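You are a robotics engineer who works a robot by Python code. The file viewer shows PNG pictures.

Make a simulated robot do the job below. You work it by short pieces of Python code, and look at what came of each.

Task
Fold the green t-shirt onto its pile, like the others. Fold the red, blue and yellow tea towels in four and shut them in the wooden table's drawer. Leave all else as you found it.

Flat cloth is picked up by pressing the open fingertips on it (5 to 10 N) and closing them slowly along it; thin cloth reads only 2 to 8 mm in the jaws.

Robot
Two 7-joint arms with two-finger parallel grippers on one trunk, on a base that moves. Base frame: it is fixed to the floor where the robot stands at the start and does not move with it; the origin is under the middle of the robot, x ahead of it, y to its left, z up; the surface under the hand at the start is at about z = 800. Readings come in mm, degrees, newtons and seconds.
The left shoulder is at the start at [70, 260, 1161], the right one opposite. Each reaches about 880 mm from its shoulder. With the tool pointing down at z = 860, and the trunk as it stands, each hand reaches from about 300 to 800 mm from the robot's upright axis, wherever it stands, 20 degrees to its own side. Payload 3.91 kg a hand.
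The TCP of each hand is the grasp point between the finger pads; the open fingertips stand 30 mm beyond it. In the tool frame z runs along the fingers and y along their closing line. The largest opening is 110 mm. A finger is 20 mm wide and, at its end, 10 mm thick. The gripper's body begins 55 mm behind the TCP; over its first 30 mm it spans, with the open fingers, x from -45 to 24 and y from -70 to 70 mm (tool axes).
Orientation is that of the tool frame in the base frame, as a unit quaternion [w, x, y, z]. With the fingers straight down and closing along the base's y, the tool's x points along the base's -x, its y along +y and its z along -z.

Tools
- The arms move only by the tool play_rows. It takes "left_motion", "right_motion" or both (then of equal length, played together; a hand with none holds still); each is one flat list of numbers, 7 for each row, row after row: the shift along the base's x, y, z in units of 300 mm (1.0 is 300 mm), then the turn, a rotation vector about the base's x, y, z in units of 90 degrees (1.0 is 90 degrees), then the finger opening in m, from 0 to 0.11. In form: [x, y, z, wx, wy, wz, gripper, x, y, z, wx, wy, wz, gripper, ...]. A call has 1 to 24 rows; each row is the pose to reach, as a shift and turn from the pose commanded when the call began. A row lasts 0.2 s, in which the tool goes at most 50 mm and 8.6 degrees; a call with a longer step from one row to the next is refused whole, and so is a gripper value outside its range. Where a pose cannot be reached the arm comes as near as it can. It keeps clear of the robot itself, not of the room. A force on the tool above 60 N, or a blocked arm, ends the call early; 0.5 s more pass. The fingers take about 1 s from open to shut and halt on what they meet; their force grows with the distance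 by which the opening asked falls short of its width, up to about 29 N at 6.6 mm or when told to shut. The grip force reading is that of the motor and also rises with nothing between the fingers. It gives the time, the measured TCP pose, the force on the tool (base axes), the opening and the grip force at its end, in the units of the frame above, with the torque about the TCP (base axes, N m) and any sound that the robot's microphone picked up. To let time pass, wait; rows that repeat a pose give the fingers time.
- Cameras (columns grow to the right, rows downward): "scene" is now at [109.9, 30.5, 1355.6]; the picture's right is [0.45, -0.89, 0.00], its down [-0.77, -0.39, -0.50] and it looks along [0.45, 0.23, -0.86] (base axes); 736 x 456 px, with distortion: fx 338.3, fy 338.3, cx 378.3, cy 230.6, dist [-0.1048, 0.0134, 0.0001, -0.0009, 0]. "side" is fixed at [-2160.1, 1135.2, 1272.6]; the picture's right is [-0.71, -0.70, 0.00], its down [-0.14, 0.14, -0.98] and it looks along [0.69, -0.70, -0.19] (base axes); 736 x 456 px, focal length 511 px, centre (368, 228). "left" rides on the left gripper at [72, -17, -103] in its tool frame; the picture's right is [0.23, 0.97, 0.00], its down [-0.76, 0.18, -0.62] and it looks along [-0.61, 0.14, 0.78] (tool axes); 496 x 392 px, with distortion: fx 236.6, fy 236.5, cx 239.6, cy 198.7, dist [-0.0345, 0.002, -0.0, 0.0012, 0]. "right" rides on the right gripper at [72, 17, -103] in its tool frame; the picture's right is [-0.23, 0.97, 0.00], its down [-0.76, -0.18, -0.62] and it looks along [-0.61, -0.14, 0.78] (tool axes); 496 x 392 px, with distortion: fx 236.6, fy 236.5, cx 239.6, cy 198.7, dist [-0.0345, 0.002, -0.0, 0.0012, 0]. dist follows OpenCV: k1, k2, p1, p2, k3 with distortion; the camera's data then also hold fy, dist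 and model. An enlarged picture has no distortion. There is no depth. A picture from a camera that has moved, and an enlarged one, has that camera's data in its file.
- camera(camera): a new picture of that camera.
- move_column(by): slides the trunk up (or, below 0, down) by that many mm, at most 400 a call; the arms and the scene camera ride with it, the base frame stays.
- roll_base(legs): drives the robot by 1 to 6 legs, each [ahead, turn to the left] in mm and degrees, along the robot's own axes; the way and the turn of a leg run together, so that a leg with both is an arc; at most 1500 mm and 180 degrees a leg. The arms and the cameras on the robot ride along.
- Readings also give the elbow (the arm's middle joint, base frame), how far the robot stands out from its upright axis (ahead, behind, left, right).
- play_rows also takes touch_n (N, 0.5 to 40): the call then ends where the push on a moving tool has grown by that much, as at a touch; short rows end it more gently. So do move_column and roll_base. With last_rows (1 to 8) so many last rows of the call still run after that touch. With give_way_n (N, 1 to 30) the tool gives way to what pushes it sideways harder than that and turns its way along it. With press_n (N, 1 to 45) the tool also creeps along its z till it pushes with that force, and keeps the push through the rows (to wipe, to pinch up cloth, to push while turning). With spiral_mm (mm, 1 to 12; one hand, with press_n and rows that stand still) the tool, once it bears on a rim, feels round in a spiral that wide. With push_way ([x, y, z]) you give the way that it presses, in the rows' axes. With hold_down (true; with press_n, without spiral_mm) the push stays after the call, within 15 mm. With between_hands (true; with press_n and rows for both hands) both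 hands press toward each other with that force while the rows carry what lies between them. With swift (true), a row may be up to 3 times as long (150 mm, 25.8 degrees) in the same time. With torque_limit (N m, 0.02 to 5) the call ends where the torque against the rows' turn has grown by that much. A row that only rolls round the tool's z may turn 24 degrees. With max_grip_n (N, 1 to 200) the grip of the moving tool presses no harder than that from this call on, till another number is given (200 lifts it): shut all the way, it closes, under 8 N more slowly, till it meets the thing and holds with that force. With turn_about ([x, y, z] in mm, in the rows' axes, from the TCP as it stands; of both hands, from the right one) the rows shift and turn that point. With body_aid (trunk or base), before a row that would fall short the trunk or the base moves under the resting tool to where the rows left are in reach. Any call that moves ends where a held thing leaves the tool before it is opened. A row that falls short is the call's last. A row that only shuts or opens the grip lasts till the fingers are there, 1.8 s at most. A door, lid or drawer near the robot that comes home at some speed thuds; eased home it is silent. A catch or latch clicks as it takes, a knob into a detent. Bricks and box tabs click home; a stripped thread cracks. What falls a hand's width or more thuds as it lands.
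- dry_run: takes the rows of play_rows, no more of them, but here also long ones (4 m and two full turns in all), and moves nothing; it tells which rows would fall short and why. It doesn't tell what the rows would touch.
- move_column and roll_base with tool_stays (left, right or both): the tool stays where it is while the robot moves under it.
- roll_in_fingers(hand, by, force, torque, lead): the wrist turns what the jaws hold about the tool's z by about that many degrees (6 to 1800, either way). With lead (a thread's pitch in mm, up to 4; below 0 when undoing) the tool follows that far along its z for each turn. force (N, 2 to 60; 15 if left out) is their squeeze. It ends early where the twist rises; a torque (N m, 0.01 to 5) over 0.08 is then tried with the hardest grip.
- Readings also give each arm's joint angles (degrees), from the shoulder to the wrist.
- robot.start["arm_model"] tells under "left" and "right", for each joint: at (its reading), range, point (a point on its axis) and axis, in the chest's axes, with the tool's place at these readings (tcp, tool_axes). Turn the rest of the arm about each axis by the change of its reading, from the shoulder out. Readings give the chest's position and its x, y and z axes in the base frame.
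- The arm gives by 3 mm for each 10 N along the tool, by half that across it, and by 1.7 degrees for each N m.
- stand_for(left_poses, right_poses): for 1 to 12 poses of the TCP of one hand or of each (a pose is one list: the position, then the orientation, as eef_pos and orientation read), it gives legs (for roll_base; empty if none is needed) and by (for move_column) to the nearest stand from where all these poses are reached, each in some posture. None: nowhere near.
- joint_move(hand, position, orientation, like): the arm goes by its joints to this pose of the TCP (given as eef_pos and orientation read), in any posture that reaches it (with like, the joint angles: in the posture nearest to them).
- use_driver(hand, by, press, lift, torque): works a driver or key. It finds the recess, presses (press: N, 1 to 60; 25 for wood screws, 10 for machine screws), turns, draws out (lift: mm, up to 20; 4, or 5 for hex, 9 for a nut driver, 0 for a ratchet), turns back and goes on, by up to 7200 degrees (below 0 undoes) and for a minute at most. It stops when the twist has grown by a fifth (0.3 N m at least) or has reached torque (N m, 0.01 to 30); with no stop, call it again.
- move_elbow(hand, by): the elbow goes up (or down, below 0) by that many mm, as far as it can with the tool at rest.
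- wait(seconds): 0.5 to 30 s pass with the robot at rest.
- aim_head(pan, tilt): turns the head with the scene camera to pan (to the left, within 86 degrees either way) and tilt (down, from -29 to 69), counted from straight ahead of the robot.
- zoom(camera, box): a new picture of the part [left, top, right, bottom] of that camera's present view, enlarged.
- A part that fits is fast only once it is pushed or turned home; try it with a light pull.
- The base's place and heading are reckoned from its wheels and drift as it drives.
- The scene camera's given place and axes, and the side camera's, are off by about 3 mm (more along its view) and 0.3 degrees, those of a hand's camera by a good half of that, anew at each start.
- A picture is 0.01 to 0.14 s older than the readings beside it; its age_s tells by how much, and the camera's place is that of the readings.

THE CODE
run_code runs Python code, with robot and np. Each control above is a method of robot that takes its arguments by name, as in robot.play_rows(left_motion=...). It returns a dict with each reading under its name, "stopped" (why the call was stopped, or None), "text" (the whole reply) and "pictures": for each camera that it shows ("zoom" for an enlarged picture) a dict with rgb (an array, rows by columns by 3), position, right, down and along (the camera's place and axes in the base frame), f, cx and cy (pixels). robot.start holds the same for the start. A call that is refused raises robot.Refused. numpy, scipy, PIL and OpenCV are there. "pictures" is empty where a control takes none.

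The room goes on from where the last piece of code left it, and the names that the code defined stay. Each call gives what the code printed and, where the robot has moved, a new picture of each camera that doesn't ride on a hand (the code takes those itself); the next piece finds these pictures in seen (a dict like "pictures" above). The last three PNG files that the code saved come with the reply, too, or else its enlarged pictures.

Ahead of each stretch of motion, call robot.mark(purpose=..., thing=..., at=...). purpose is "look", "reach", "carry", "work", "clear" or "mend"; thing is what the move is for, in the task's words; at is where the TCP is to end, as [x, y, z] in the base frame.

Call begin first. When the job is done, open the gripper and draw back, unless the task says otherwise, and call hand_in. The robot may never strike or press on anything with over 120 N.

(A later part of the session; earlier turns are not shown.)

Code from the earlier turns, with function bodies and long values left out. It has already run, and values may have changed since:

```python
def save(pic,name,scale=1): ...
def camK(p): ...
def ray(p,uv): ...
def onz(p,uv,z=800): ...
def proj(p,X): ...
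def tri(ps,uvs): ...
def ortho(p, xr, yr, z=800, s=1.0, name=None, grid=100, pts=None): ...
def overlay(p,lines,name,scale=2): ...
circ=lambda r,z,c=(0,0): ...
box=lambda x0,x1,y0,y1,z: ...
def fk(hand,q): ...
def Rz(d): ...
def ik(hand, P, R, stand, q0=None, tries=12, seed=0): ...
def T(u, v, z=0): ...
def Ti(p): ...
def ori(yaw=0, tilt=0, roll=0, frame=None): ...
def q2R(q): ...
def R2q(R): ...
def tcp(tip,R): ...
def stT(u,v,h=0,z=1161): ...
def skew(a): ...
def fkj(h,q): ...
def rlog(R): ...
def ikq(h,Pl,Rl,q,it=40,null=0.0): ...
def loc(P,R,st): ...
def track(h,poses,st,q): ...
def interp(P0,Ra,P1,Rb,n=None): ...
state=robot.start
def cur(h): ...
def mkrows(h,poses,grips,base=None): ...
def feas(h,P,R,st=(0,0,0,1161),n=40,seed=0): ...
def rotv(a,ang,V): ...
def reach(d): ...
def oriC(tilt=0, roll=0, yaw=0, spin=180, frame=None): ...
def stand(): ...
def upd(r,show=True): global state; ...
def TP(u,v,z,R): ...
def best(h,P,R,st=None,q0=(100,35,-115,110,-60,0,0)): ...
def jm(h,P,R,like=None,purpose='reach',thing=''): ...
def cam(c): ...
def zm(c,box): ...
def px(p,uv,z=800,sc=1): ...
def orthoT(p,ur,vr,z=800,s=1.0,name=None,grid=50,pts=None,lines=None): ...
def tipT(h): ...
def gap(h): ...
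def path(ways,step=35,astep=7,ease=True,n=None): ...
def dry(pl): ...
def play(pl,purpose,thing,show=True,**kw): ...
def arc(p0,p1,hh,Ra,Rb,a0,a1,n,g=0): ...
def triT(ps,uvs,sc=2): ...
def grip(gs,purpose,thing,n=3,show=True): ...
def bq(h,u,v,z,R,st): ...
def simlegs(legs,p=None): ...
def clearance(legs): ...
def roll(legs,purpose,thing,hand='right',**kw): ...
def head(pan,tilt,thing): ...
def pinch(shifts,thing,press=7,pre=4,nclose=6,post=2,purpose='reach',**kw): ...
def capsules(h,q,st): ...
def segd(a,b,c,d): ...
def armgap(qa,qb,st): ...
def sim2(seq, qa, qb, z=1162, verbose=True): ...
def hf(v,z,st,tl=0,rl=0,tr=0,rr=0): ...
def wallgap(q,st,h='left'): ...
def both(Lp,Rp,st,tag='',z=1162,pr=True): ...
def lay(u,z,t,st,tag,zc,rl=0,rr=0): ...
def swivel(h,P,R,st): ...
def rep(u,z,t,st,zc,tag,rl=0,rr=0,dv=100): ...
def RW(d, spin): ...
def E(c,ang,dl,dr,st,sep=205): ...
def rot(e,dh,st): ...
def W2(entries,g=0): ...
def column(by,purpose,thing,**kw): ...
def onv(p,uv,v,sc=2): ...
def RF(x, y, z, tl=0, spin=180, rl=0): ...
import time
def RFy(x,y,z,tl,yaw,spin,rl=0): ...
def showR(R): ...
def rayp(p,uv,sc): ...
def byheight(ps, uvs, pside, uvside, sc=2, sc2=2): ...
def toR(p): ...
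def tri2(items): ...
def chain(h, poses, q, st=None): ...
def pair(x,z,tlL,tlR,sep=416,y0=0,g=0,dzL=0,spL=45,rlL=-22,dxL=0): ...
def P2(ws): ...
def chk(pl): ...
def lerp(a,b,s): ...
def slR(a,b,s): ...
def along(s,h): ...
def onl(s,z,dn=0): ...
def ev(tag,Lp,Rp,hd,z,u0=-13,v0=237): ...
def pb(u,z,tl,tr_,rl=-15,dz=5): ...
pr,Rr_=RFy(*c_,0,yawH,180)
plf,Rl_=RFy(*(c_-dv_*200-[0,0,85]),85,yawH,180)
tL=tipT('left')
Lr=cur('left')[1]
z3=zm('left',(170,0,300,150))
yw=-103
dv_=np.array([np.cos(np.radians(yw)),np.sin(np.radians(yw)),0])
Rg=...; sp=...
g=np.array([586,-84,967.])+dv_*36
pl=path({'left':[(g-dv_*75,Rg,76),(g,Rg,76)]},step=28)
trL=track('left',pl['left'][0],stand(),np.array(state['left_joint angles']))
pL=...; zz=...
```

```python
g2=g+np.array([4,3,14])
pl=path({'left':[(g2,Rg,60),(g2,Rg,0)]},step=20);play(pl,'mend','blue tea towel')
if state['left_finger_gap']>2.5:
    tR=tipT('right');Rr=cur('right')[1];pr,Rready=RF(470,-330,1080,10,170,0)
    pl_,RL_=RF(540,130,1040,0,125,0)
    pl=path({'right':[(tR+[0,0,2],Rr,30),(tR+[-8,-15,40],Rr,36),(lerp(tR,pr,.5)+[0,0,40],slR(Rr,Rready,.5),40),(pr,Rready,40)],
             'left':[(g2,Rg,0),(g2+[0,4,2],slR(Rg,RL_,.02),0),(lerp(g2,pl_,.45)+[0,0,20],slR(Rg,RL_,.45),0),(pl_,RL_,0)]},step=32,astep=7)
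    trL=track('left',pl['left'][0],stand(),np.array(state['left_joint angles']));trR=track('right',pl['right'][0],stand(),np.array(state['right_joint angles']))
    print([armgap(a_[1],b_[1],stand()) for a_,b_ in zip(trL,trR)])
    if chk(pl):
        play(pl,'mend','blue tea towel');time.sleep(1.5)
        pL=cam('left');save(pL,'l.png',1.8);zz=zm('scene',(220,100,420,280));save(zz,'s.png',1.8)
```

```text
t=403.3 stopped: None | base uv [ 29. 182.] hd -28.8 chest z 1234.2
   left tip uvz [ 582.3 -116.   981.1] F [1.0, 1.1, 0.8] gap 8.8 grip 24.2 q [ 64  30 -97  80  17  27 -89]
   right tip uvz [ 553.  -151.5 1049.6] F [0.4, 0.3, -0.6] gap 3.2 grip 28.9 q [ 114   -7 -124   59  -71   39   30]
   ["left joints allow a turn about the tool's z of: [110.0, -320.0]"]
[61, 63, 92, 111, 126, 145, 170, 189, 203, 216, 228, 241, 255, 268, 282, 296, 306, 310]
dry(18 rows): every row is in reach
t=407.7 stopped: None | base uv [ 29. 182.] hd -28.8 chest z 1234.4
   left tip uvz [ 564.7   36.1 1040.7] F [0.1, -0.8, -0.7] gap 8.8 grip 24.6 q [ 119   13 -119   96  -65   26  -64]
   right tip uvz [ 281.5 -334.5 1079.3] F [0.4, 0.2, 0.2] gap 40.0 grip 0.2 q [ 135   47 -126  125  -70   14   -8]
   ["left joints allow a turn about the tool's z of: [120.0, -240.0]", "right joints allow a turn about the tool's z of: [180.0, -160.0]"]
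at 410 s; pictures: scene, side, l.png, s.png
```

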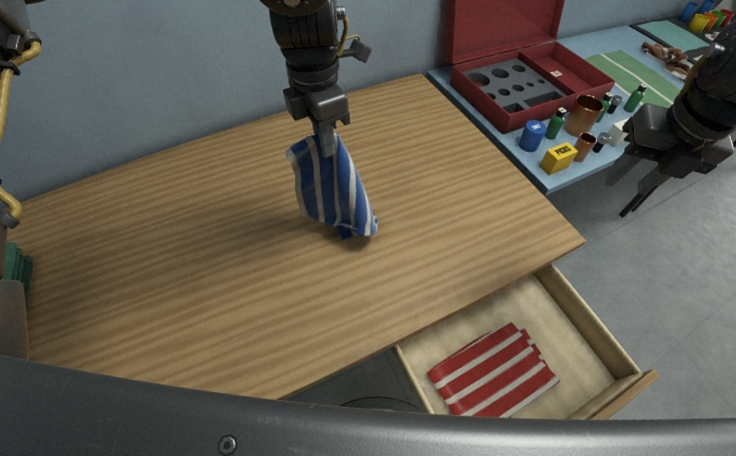

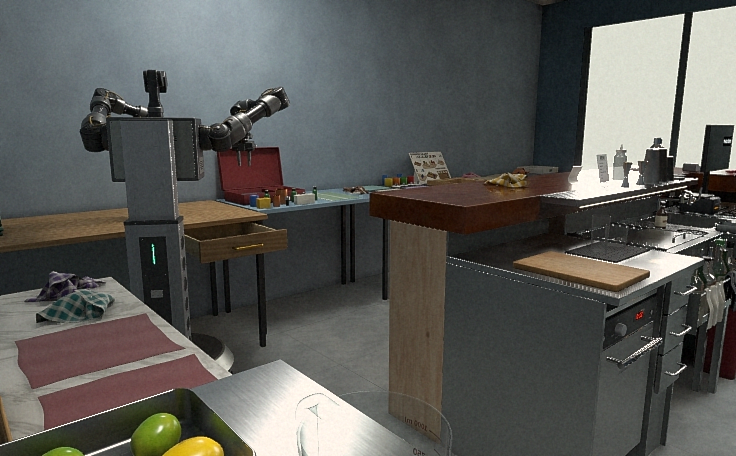

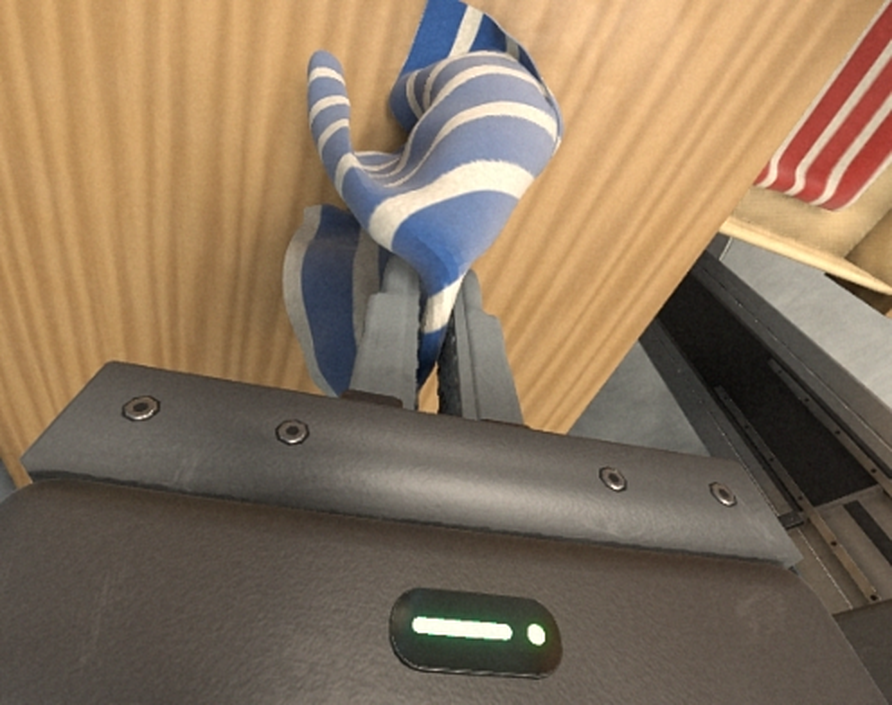

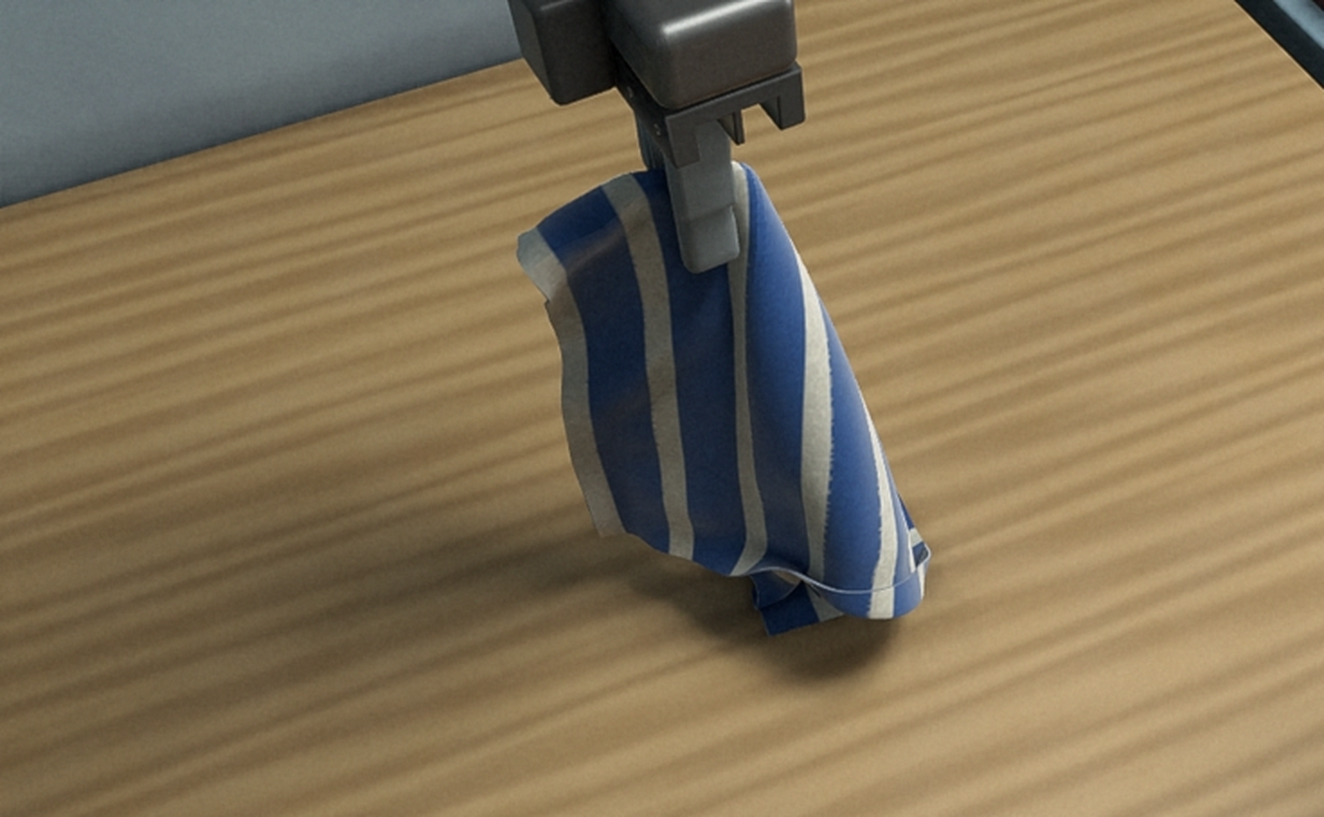

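```python
pl_,RL_=RF(540,110,1085,0,80,-12)
pr,Rr_=RFy(500,-150,1090,50,75,180)
pl=path({'left':[(pl_,RL_,0)],'right':[(pr,Rr_,50)]},step=32,astep=7)
trL=track('left',pl['left'][0],stand(),np.array(state['left_joint angles']));trR=track('right',pl['right'][0],stand(),np.array(state['right_joint angles']))
print([armgap(a_[1],b_[1],stand()) for a_,b_ in zip(trL,trR)],np.round(trR[-1][1]))
if chk(pl):
    play(pl,'mend','blue tea towel');time.sleep(1.5)
    pL=cam('left');save(pL,'l.png',1.8);pR=cam('right');save(pR,'r.png',1.8);zz=zm('scene',(260,80,460,260));save(zz,'s.png',1.8)
```

```text
[308, 303, 297, 292, 287, 283, 280, 277, 270, 261, 253, 245, 238, 231, 226, 224] [100.  57. -93. 122. -41.  12. -91.]
dry(16 rows): every row is in reach
t=414.6 stopped: None | base uv [ 29. 182.] hd -28.8 chest z 1233.8
   left tip uvz [ 554.8   17.7 1084.9] F [0.2, -0.5, -0.4] gap 9.6 grip 26.8 q [ 124   18 -120   98  -53   32 -106]
   right tip uvz [ 394.6 -189.6 1090.3] F [0.2, 0.5, 0.3] gap 49.2 grip 0.1 q [ 116   55 -117  122  -27   14  -90]
   ["left joints allow a turn about the tool's z of: [70.0, -280.0]", "right joints allow a turn about the tool's z of: [260.0, -80.0]"]
at 416 s; pictures: scene, side, l.png, r.png, s.png
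```

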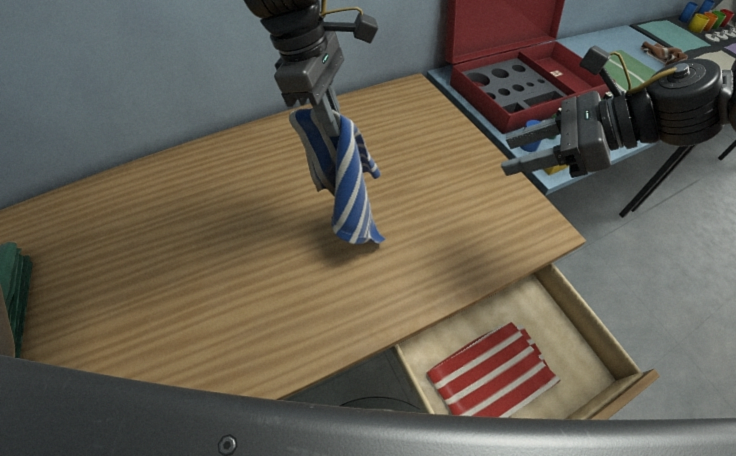

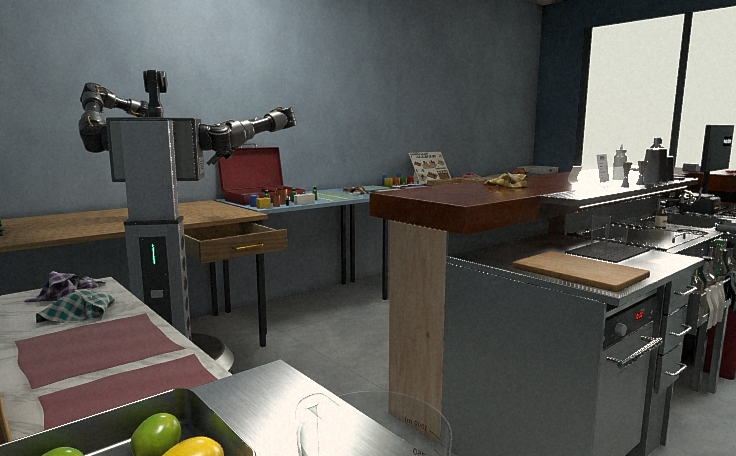

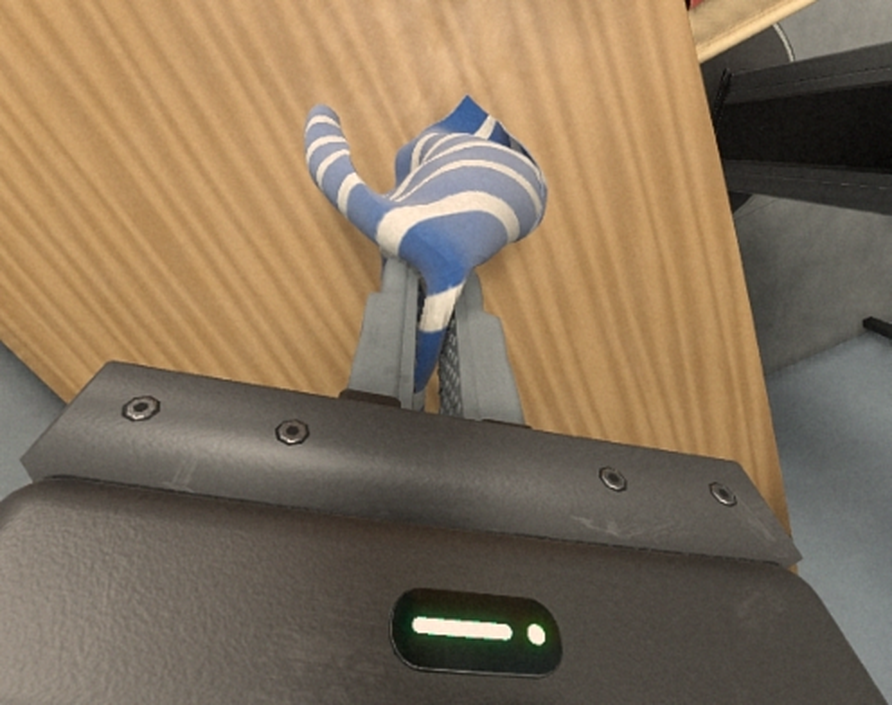

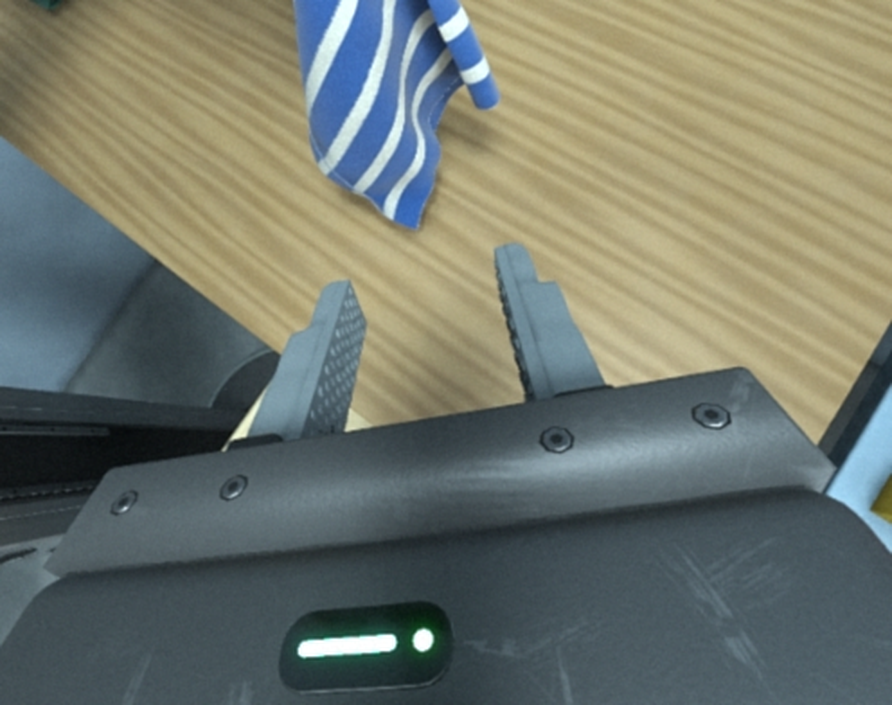

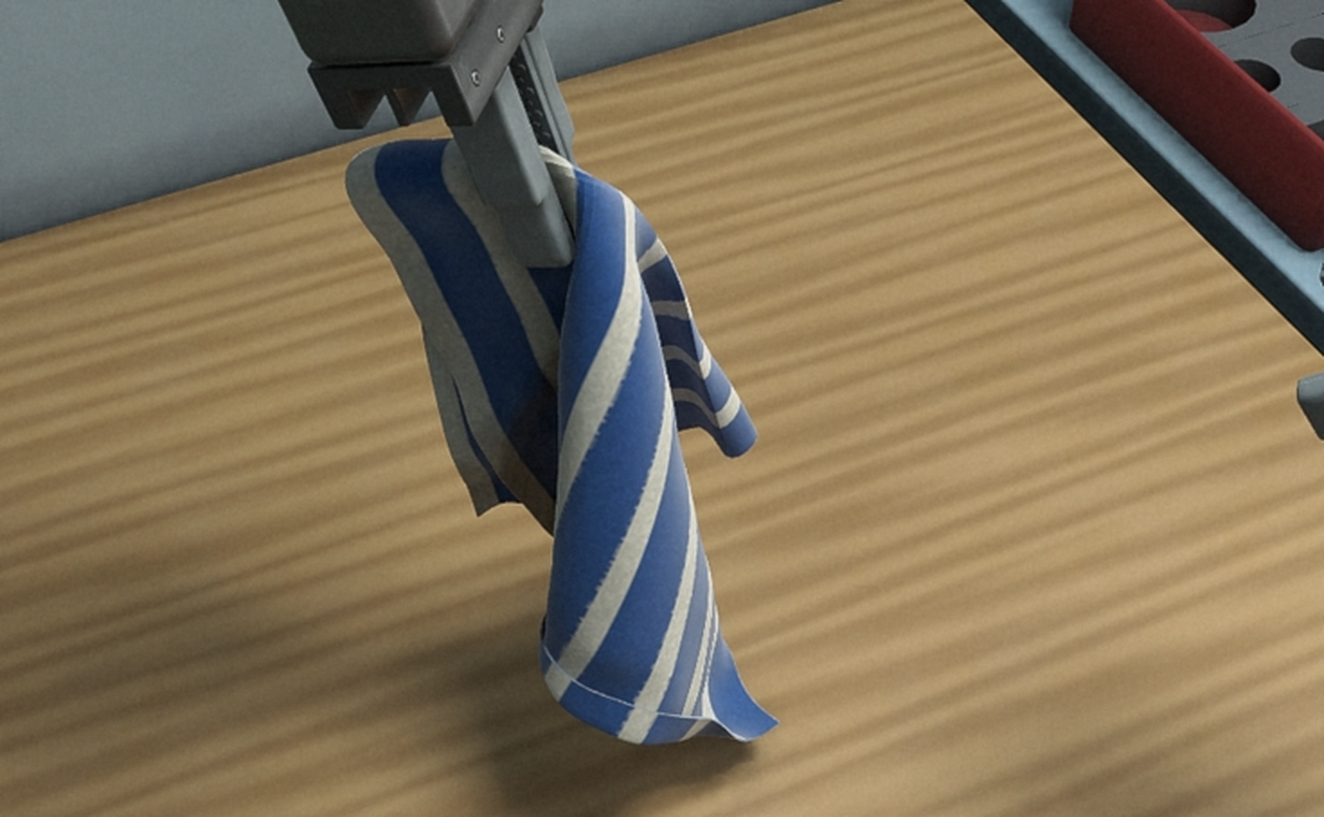

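```python
X1,e=tri2([(zz,(739,452),1.8),(pR,(487,103),1.8),(pL,(322,110),1.8)]);print(X1,toR(X1),e)
X2,e=tri2([(zz,(733,405),1.8),(pR,(477,72),1.8)]);print(X2,toR(X2),e)
X3,e=tri2([(zz,(706,362),1.8),(pR,(456,24),1.8)]);print(X3,toR(X3),e)
X4,e=tri2([(zz,(690,428),1.8),(pR,(463,84),1.8)]);print('inner edge',X4,toR(X4),e)
X5,e=tri2([(zz,(778,724),1.8),(pR,(415,229),1.8)]);print('bottom',X5,toR(X5),e)
d=toR(X1);qR=np.array(state['right_joint angles'])
for tl,yaw in [(70,75),(70,90),(60,90),(80,90)]:
    p,R=RFy(*(d+[0,24,10]),tl,yaw,180);b_=bq('right',*p,R,stand());print(tl,yaw,b_,armgap(np.array(state['left_joint angles']),b_[1],stand()))
```

```text
[583.4 -68.3 915.8] [606.5  47.9 915.8] [4.1, 3.5, 5.8]
[577.3 -61.5 951.1] [597.9  50.9 951.1] [1.3, 1.3]
[575.  -47.7 986.2] [589.2  61.9 986.2] [2.6, 2.6]
inner edge [581.5 -44.1 933.6] [593.2  68.2 933.6] [3.6, 3.6]
bottom [481.9 -41.5 832.6] [504.7  22.4 832.6] [0.2, 0.2]
70 75 (np.float64(0.0), [71, 23, -99, 85, -5, 8, -110]) 103
70 90 (np.float64(0.0), [74, 18, -102, 71, -8, 31, -114]) 112
60 90 (np.float64(0.0), [79, 17, -103, 73, -19, 26, -113]) 96
80 90 (np.float64(0.0), [69, 18, -102, 66, 3, 38, -113]) 141
at 416 s; pictures: none, as the robot has not moved
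```

```python
p,R=RFy(601,80,930,78,92,180);p0,_=RFy(603,20,943,78,92,180)
pl=path({'right':[(p0,R,38),(p,R,38)]},step=32)
if chk(pl):
    play(pl,'mend','blue tea towel',show=False)
    pR=cam('right');save(pR,'r0.png',1.5)
    grip({'right':0},'mend','blue tea towel',n=1)
    pR=cam('right');save(pR,'r.png',1.5);zz=zm('scene',(260,80,460,260));save(zz,'s.png',1.5)
```

```text
dry(12 rows): every row is in reach
t=419.7 stopped: None | base uv [ 29. 182.] hd -28.8 chest z 1233.8
   left tip uvz [ 554.9   17.8 1084.7] F [0.0, -0.9, -0.2] gap 9.6 grip 26.8 q [ 124   18 -120   98  -54   32 -106]
   right tip uvz [594.3 -37.5 929.8] F [0.4, 0.6, 0.5] gap 2.8 grip 28.8 q [  72   18 -107   67    5   38 -109]
   ["right joints allow a turn about the tool's z of: [350.0, -90.0]"]
at 420 s; pictures: scene, side, r0.png, r.png, s.png
```

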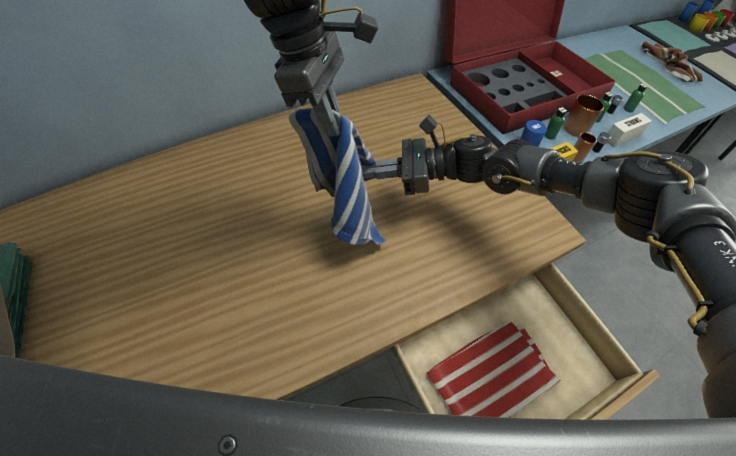

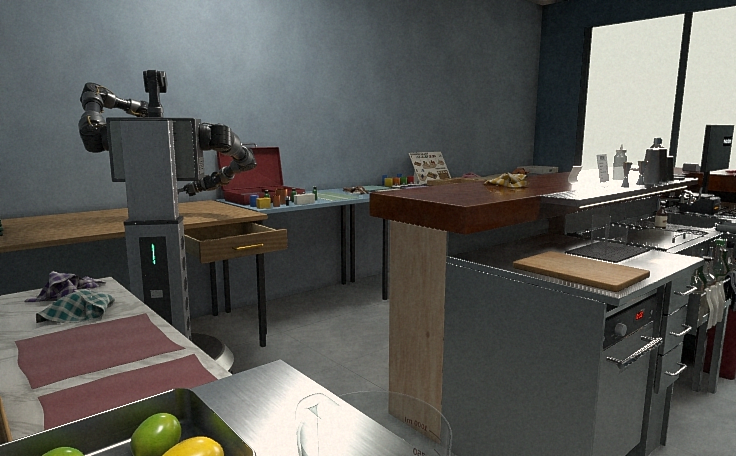

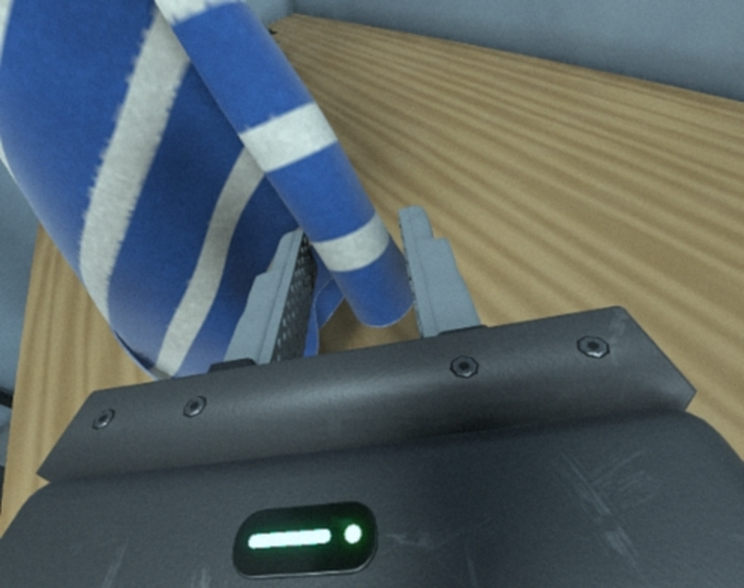

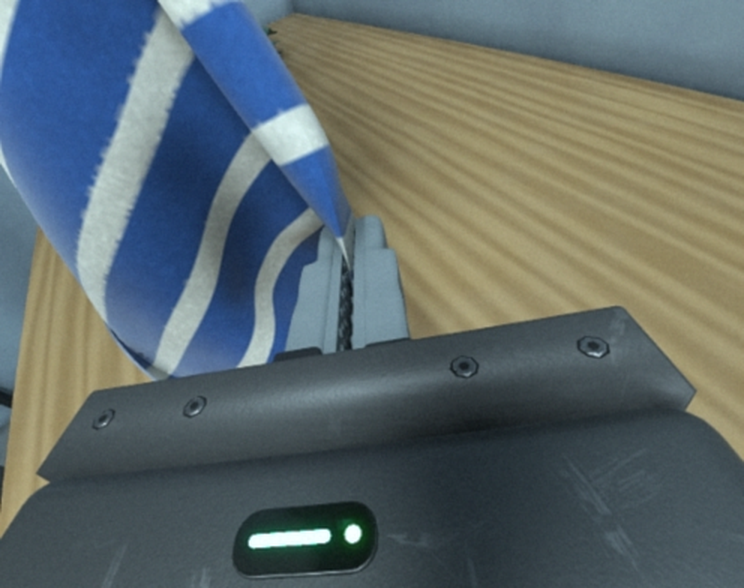

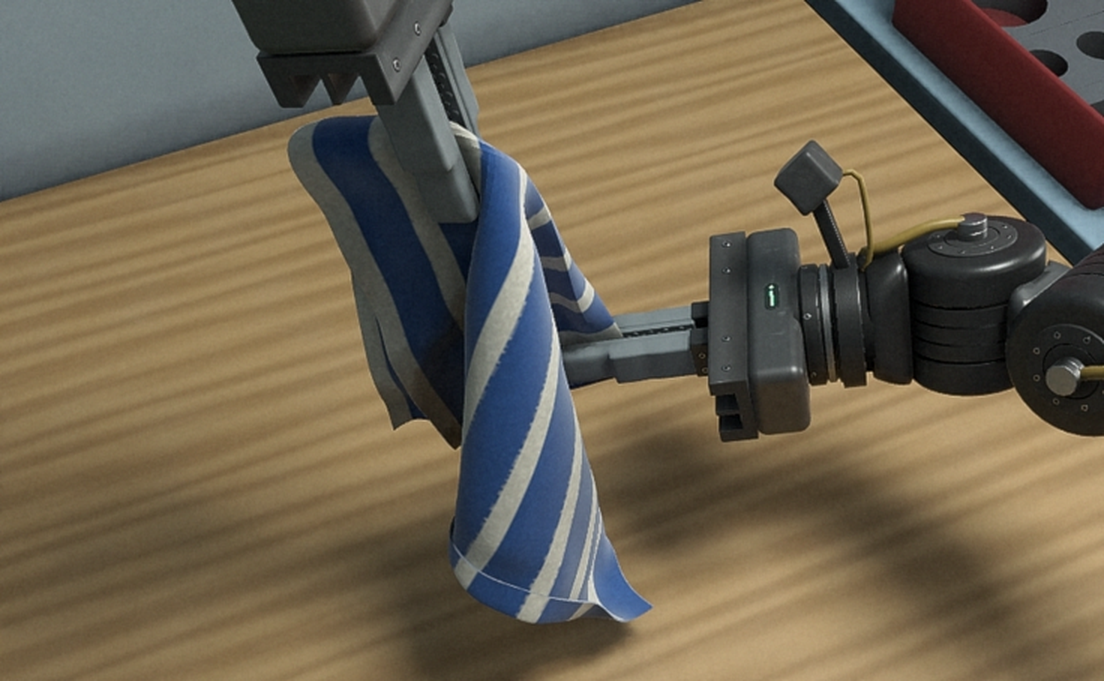

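```python
Lh=oriC(15,-8,0,90);Rh_=oriC(20,8,0,270)
pl=path({'left':[((590,35,1075),slR(cur('left')[1],Lh,.5),0),((605,30,1035),Lh,0)],'right':[((600,-125,975),slR(cur('right')[1],Rh_,.5),0),((605,-183,1045),Rh_,0)]},step=28)
trL=track('left',pl['left'][0],stand(),np.array(state['left_joint angles']));trR=track('right',pl['right'][0],stand(),np.array(state['right_joint angles']))
print([armgap(a_[1],b_[1],stand()) for a_,b_ in zip(trL,trR)],[round(np.linalg.norm(a_[0]+30*a_[1][:,2]-b_[0]-30*b_[1][:,2])) for a_,b_ in zip(pl['left'][0],pl['right'][0])])
if chk(pl):
    play(pl,'mend','blue tea towel');time.sleep(1)
    pL=cam('left');save(pL,'l.png',1.5);pR=cam('right');save(pR,'r.png',1.5);zz=zm('scene',(260,70,500,260));save(zz,'s.png',1.8)
```

```text
[134, 139, 145, 151, 146, 134, 120, 106, 91, 77, 63, 55, 52] [169, 171, 174, 178, 182, 187, 191, 194, 198, 202, 207, 212, 213]
dry(13 rows): every row is in reach
t=423.6 stopped: None | base uv [ 29. 182.] hd -28.8 chest z 1233.8
   left tip uvz [ 604.7   30.3 1034.2] F [0.1, -1.1, -0.2] gap 2.4 grip 6.5 q [ 121   15 -122  104  -60    6  -63]
   right tip uvz [ 604.3 -183.3 1044.7] F [-0.1, 0.7, 0.3] gap 2.8 grip 29.2 q [ 115    7 -127   73  -41   25 -130]
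   ["left joints allow a turn about the tool's z of: [110.0, -240.0]", "right joints allow a turn about the tool's z of: [330.0, -50.0]"]
at 425 s; pictures: scene, side, l.png, r.png, s.png
```

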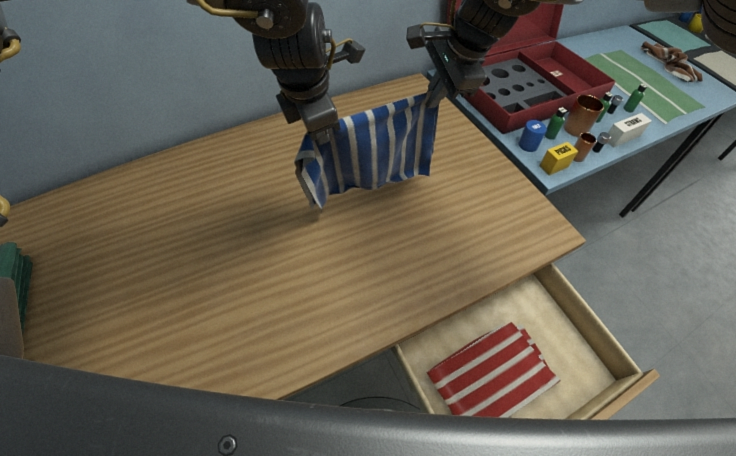

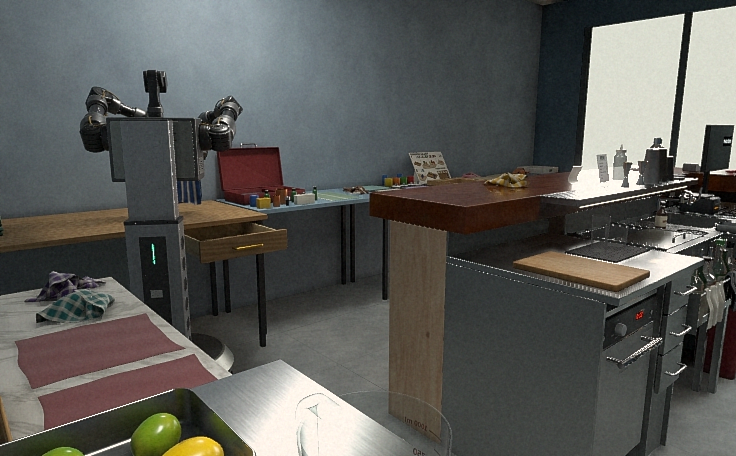

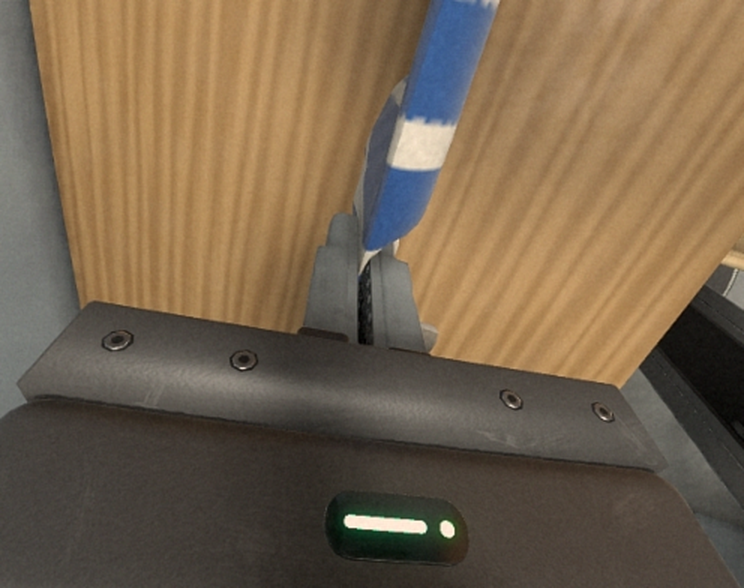

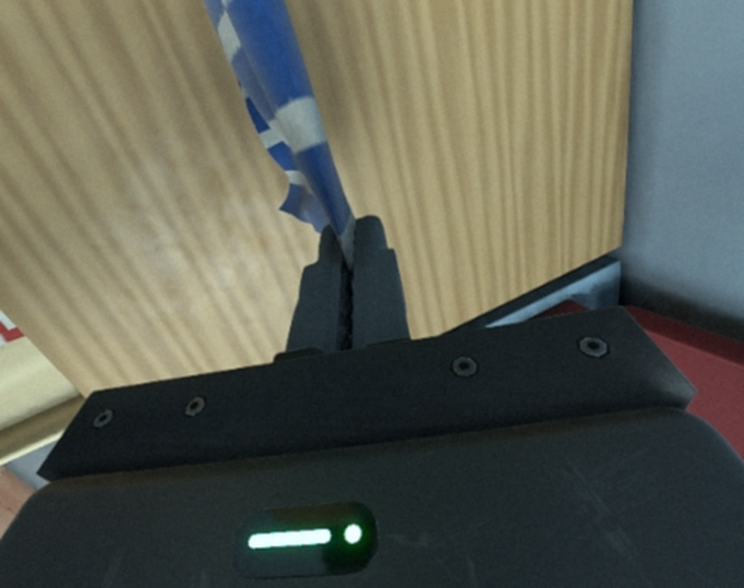

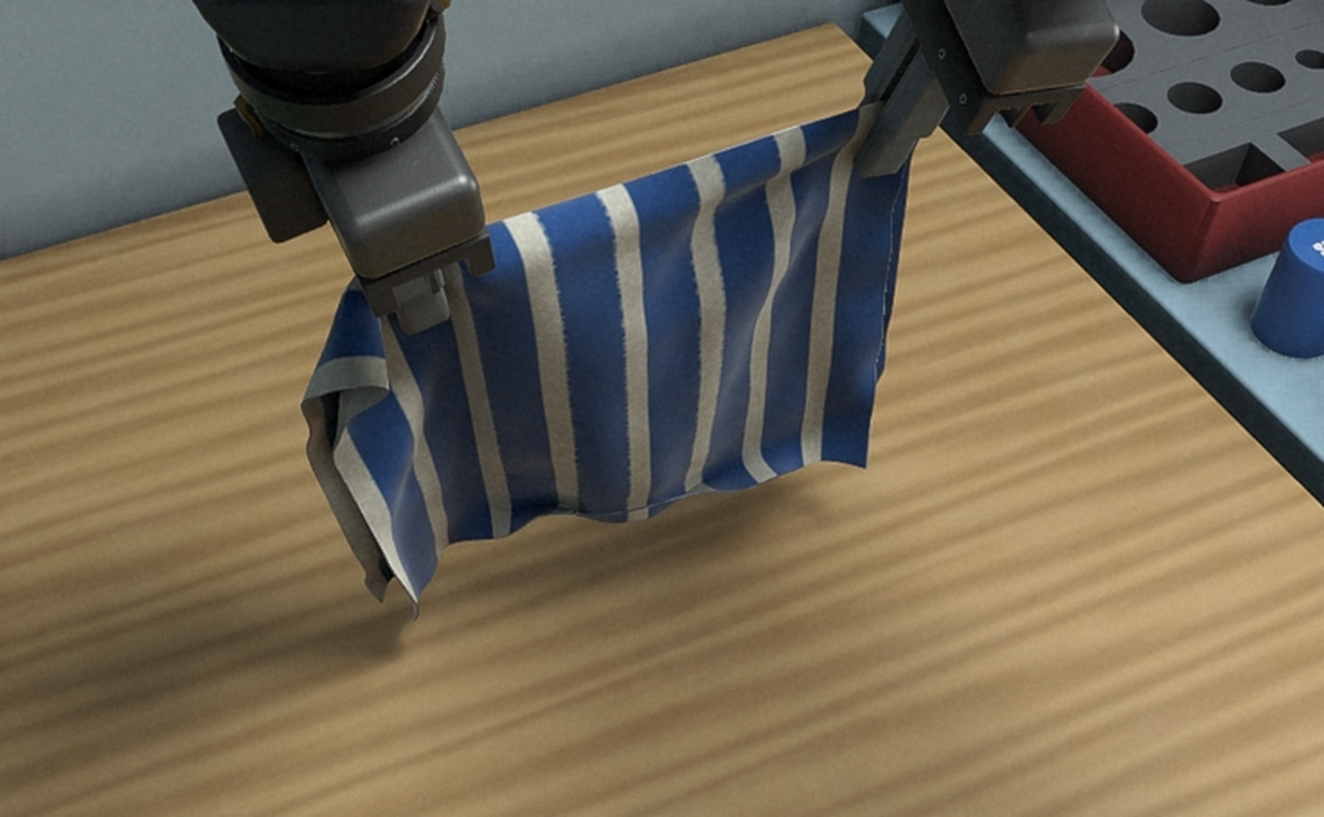

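```python
def pb2(u,z,tl,dz=-8): return ((u,30,z+dz),oriC(tl,-8,0,90),0),((u,-183,z),oriC(tl+3,8,0,270),0)
ws=[pb2(450,1045,3),pb2(372,1025,-3),pb2(378,998,-3),pb2(445,940,-4),pb2(520,870,-6),pb2(574,824,-6,-4)]
pl=path(P2(ws),step=26)
trL=track('left',pl['left'][0],stand(),np.array(state['left_joint angles']));trR=track('right',pl['right'][0],stand(),np.array(state['right_joint angles']))
print(min([armgap(a_[1],b_[1],stand()) for a_,b_ in zip(trL,trR)]))
if chk(pl):
    play(pl,'mend','blue tea towel')
    zz=zm('scene',(270,140,500,320));save(zz,'s.png',2)
    orthoT(zz,(330,660),(-280,160),z=805,s=2.6,name='o.png')
```

```text
52
dry(22 rows): every row is in reach
t=431.2 stopped: None | base uv [ 29. 182.] hd -28.8 chest z 1234.0
   left tip uvz [574.4  30.4 820.8] F [-0.5, -0.8, 0.1] gap 2.8 grip 6.2 q [  95   15 -128   87  -45   10  -78]
   right tip uvz [ 573.3 -180.9  824.8] F [0.0, 0.3, 0.4] gap 2.8 grip 29.7 q [  84  -15 -147   24  -51   53 -150]
   ["left joints allow a turn about the tool's z of: [100.0, -270.0]", "right joints allow a turn about the tool's z of: [0.0, 0.0]"]
at 431 s; pictures: scene, side, s.png, o.png
```

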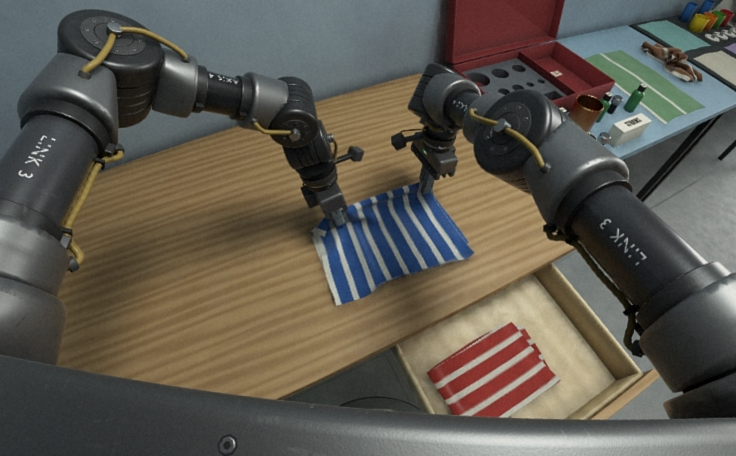

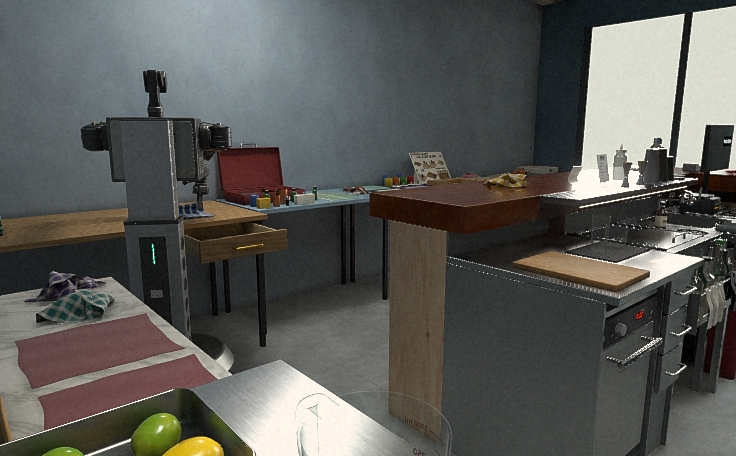

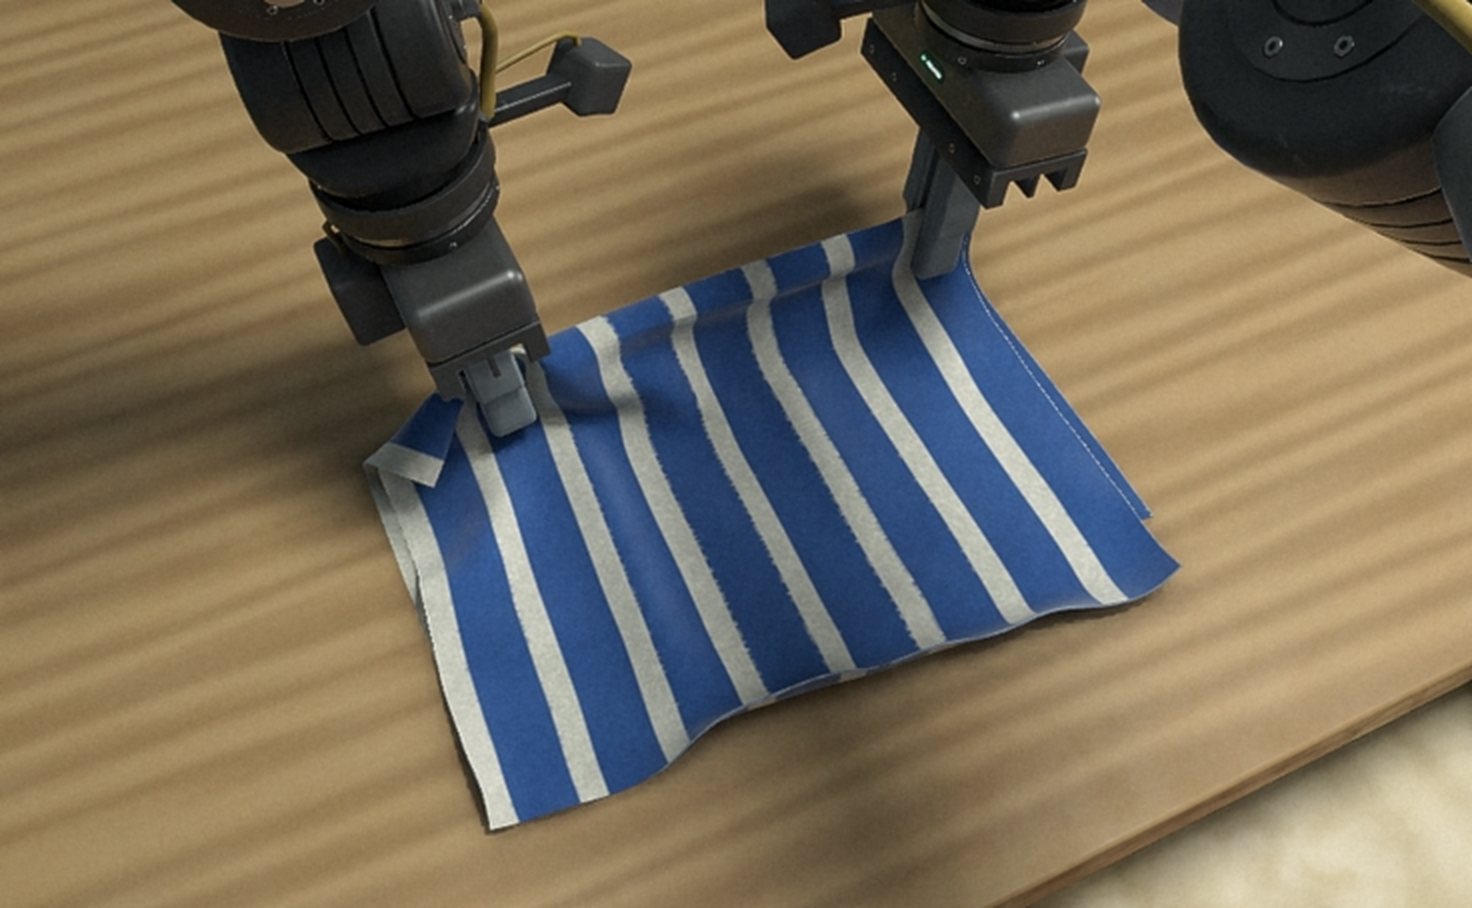

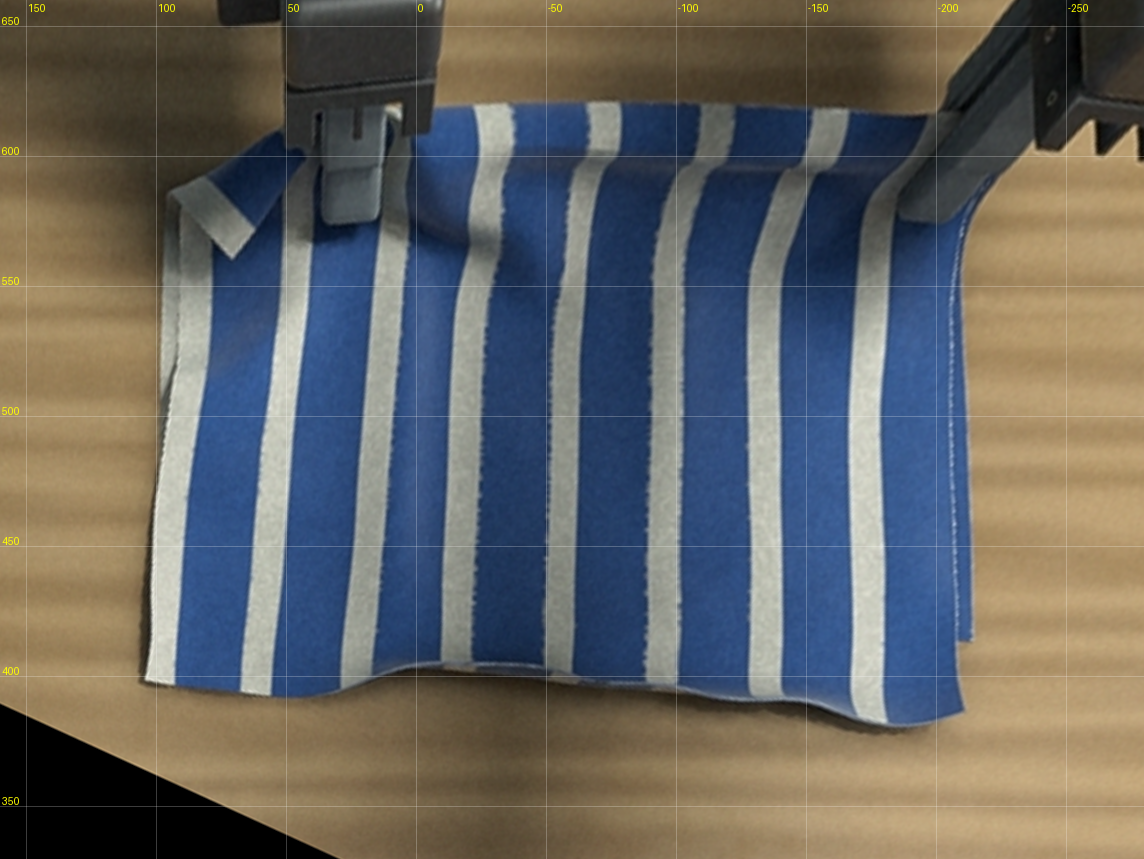

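```python
import inspect
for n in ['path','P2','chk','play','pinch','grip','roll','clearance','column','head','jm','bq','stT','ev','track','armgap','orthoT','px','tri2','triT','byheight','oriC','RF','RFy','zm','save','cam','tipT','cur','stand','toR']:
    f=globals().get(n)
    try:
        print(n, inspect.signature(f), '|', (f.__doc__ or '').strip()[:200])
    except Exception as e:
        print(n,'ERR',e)
print(stand()); print(tipT('left'), tipT('right'))
p=cam('scene'); save(p,'s.png',2)
orthoT(p,(250,750),(-350,250),z=808,s=2,name='o.png',grid=50)
```

```text
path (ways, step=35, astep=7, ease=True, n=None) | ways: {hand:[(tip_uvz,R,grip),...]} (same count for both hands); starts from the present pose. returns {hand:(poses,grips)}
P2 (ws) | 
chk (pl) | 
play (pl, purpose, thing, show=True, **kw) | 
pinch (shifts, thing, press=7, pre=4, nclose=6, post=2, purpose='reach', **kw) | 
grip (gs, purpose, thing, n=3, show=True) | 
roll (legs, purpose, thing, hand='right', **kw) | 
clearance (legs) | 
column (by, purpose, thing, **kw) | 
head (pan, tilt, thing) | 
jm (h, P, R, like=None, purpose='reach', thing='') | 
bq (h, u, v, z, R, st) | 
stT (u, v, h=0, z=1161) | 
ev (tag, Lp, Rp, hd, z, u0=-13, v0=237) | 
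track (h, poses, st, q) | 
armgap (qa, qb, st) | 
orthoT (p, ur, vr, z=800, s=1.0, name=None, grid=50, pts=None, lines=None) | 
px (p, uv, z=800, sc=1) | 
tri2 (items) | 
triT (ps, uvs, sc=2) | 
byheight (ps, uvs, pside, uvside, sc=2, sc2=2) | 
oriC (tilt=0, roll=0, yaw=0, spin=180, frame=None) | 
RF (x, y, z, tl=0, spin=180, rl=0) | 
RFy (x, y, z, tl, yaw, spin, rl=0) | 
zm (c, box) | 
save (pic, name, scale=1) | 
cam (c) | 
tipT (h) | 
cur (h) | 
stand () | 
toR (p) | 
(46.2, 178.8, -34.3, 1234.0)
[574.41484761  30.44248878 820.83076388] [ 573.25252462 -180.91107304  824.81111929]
at 431 s; pictures: s.png, o.png
```

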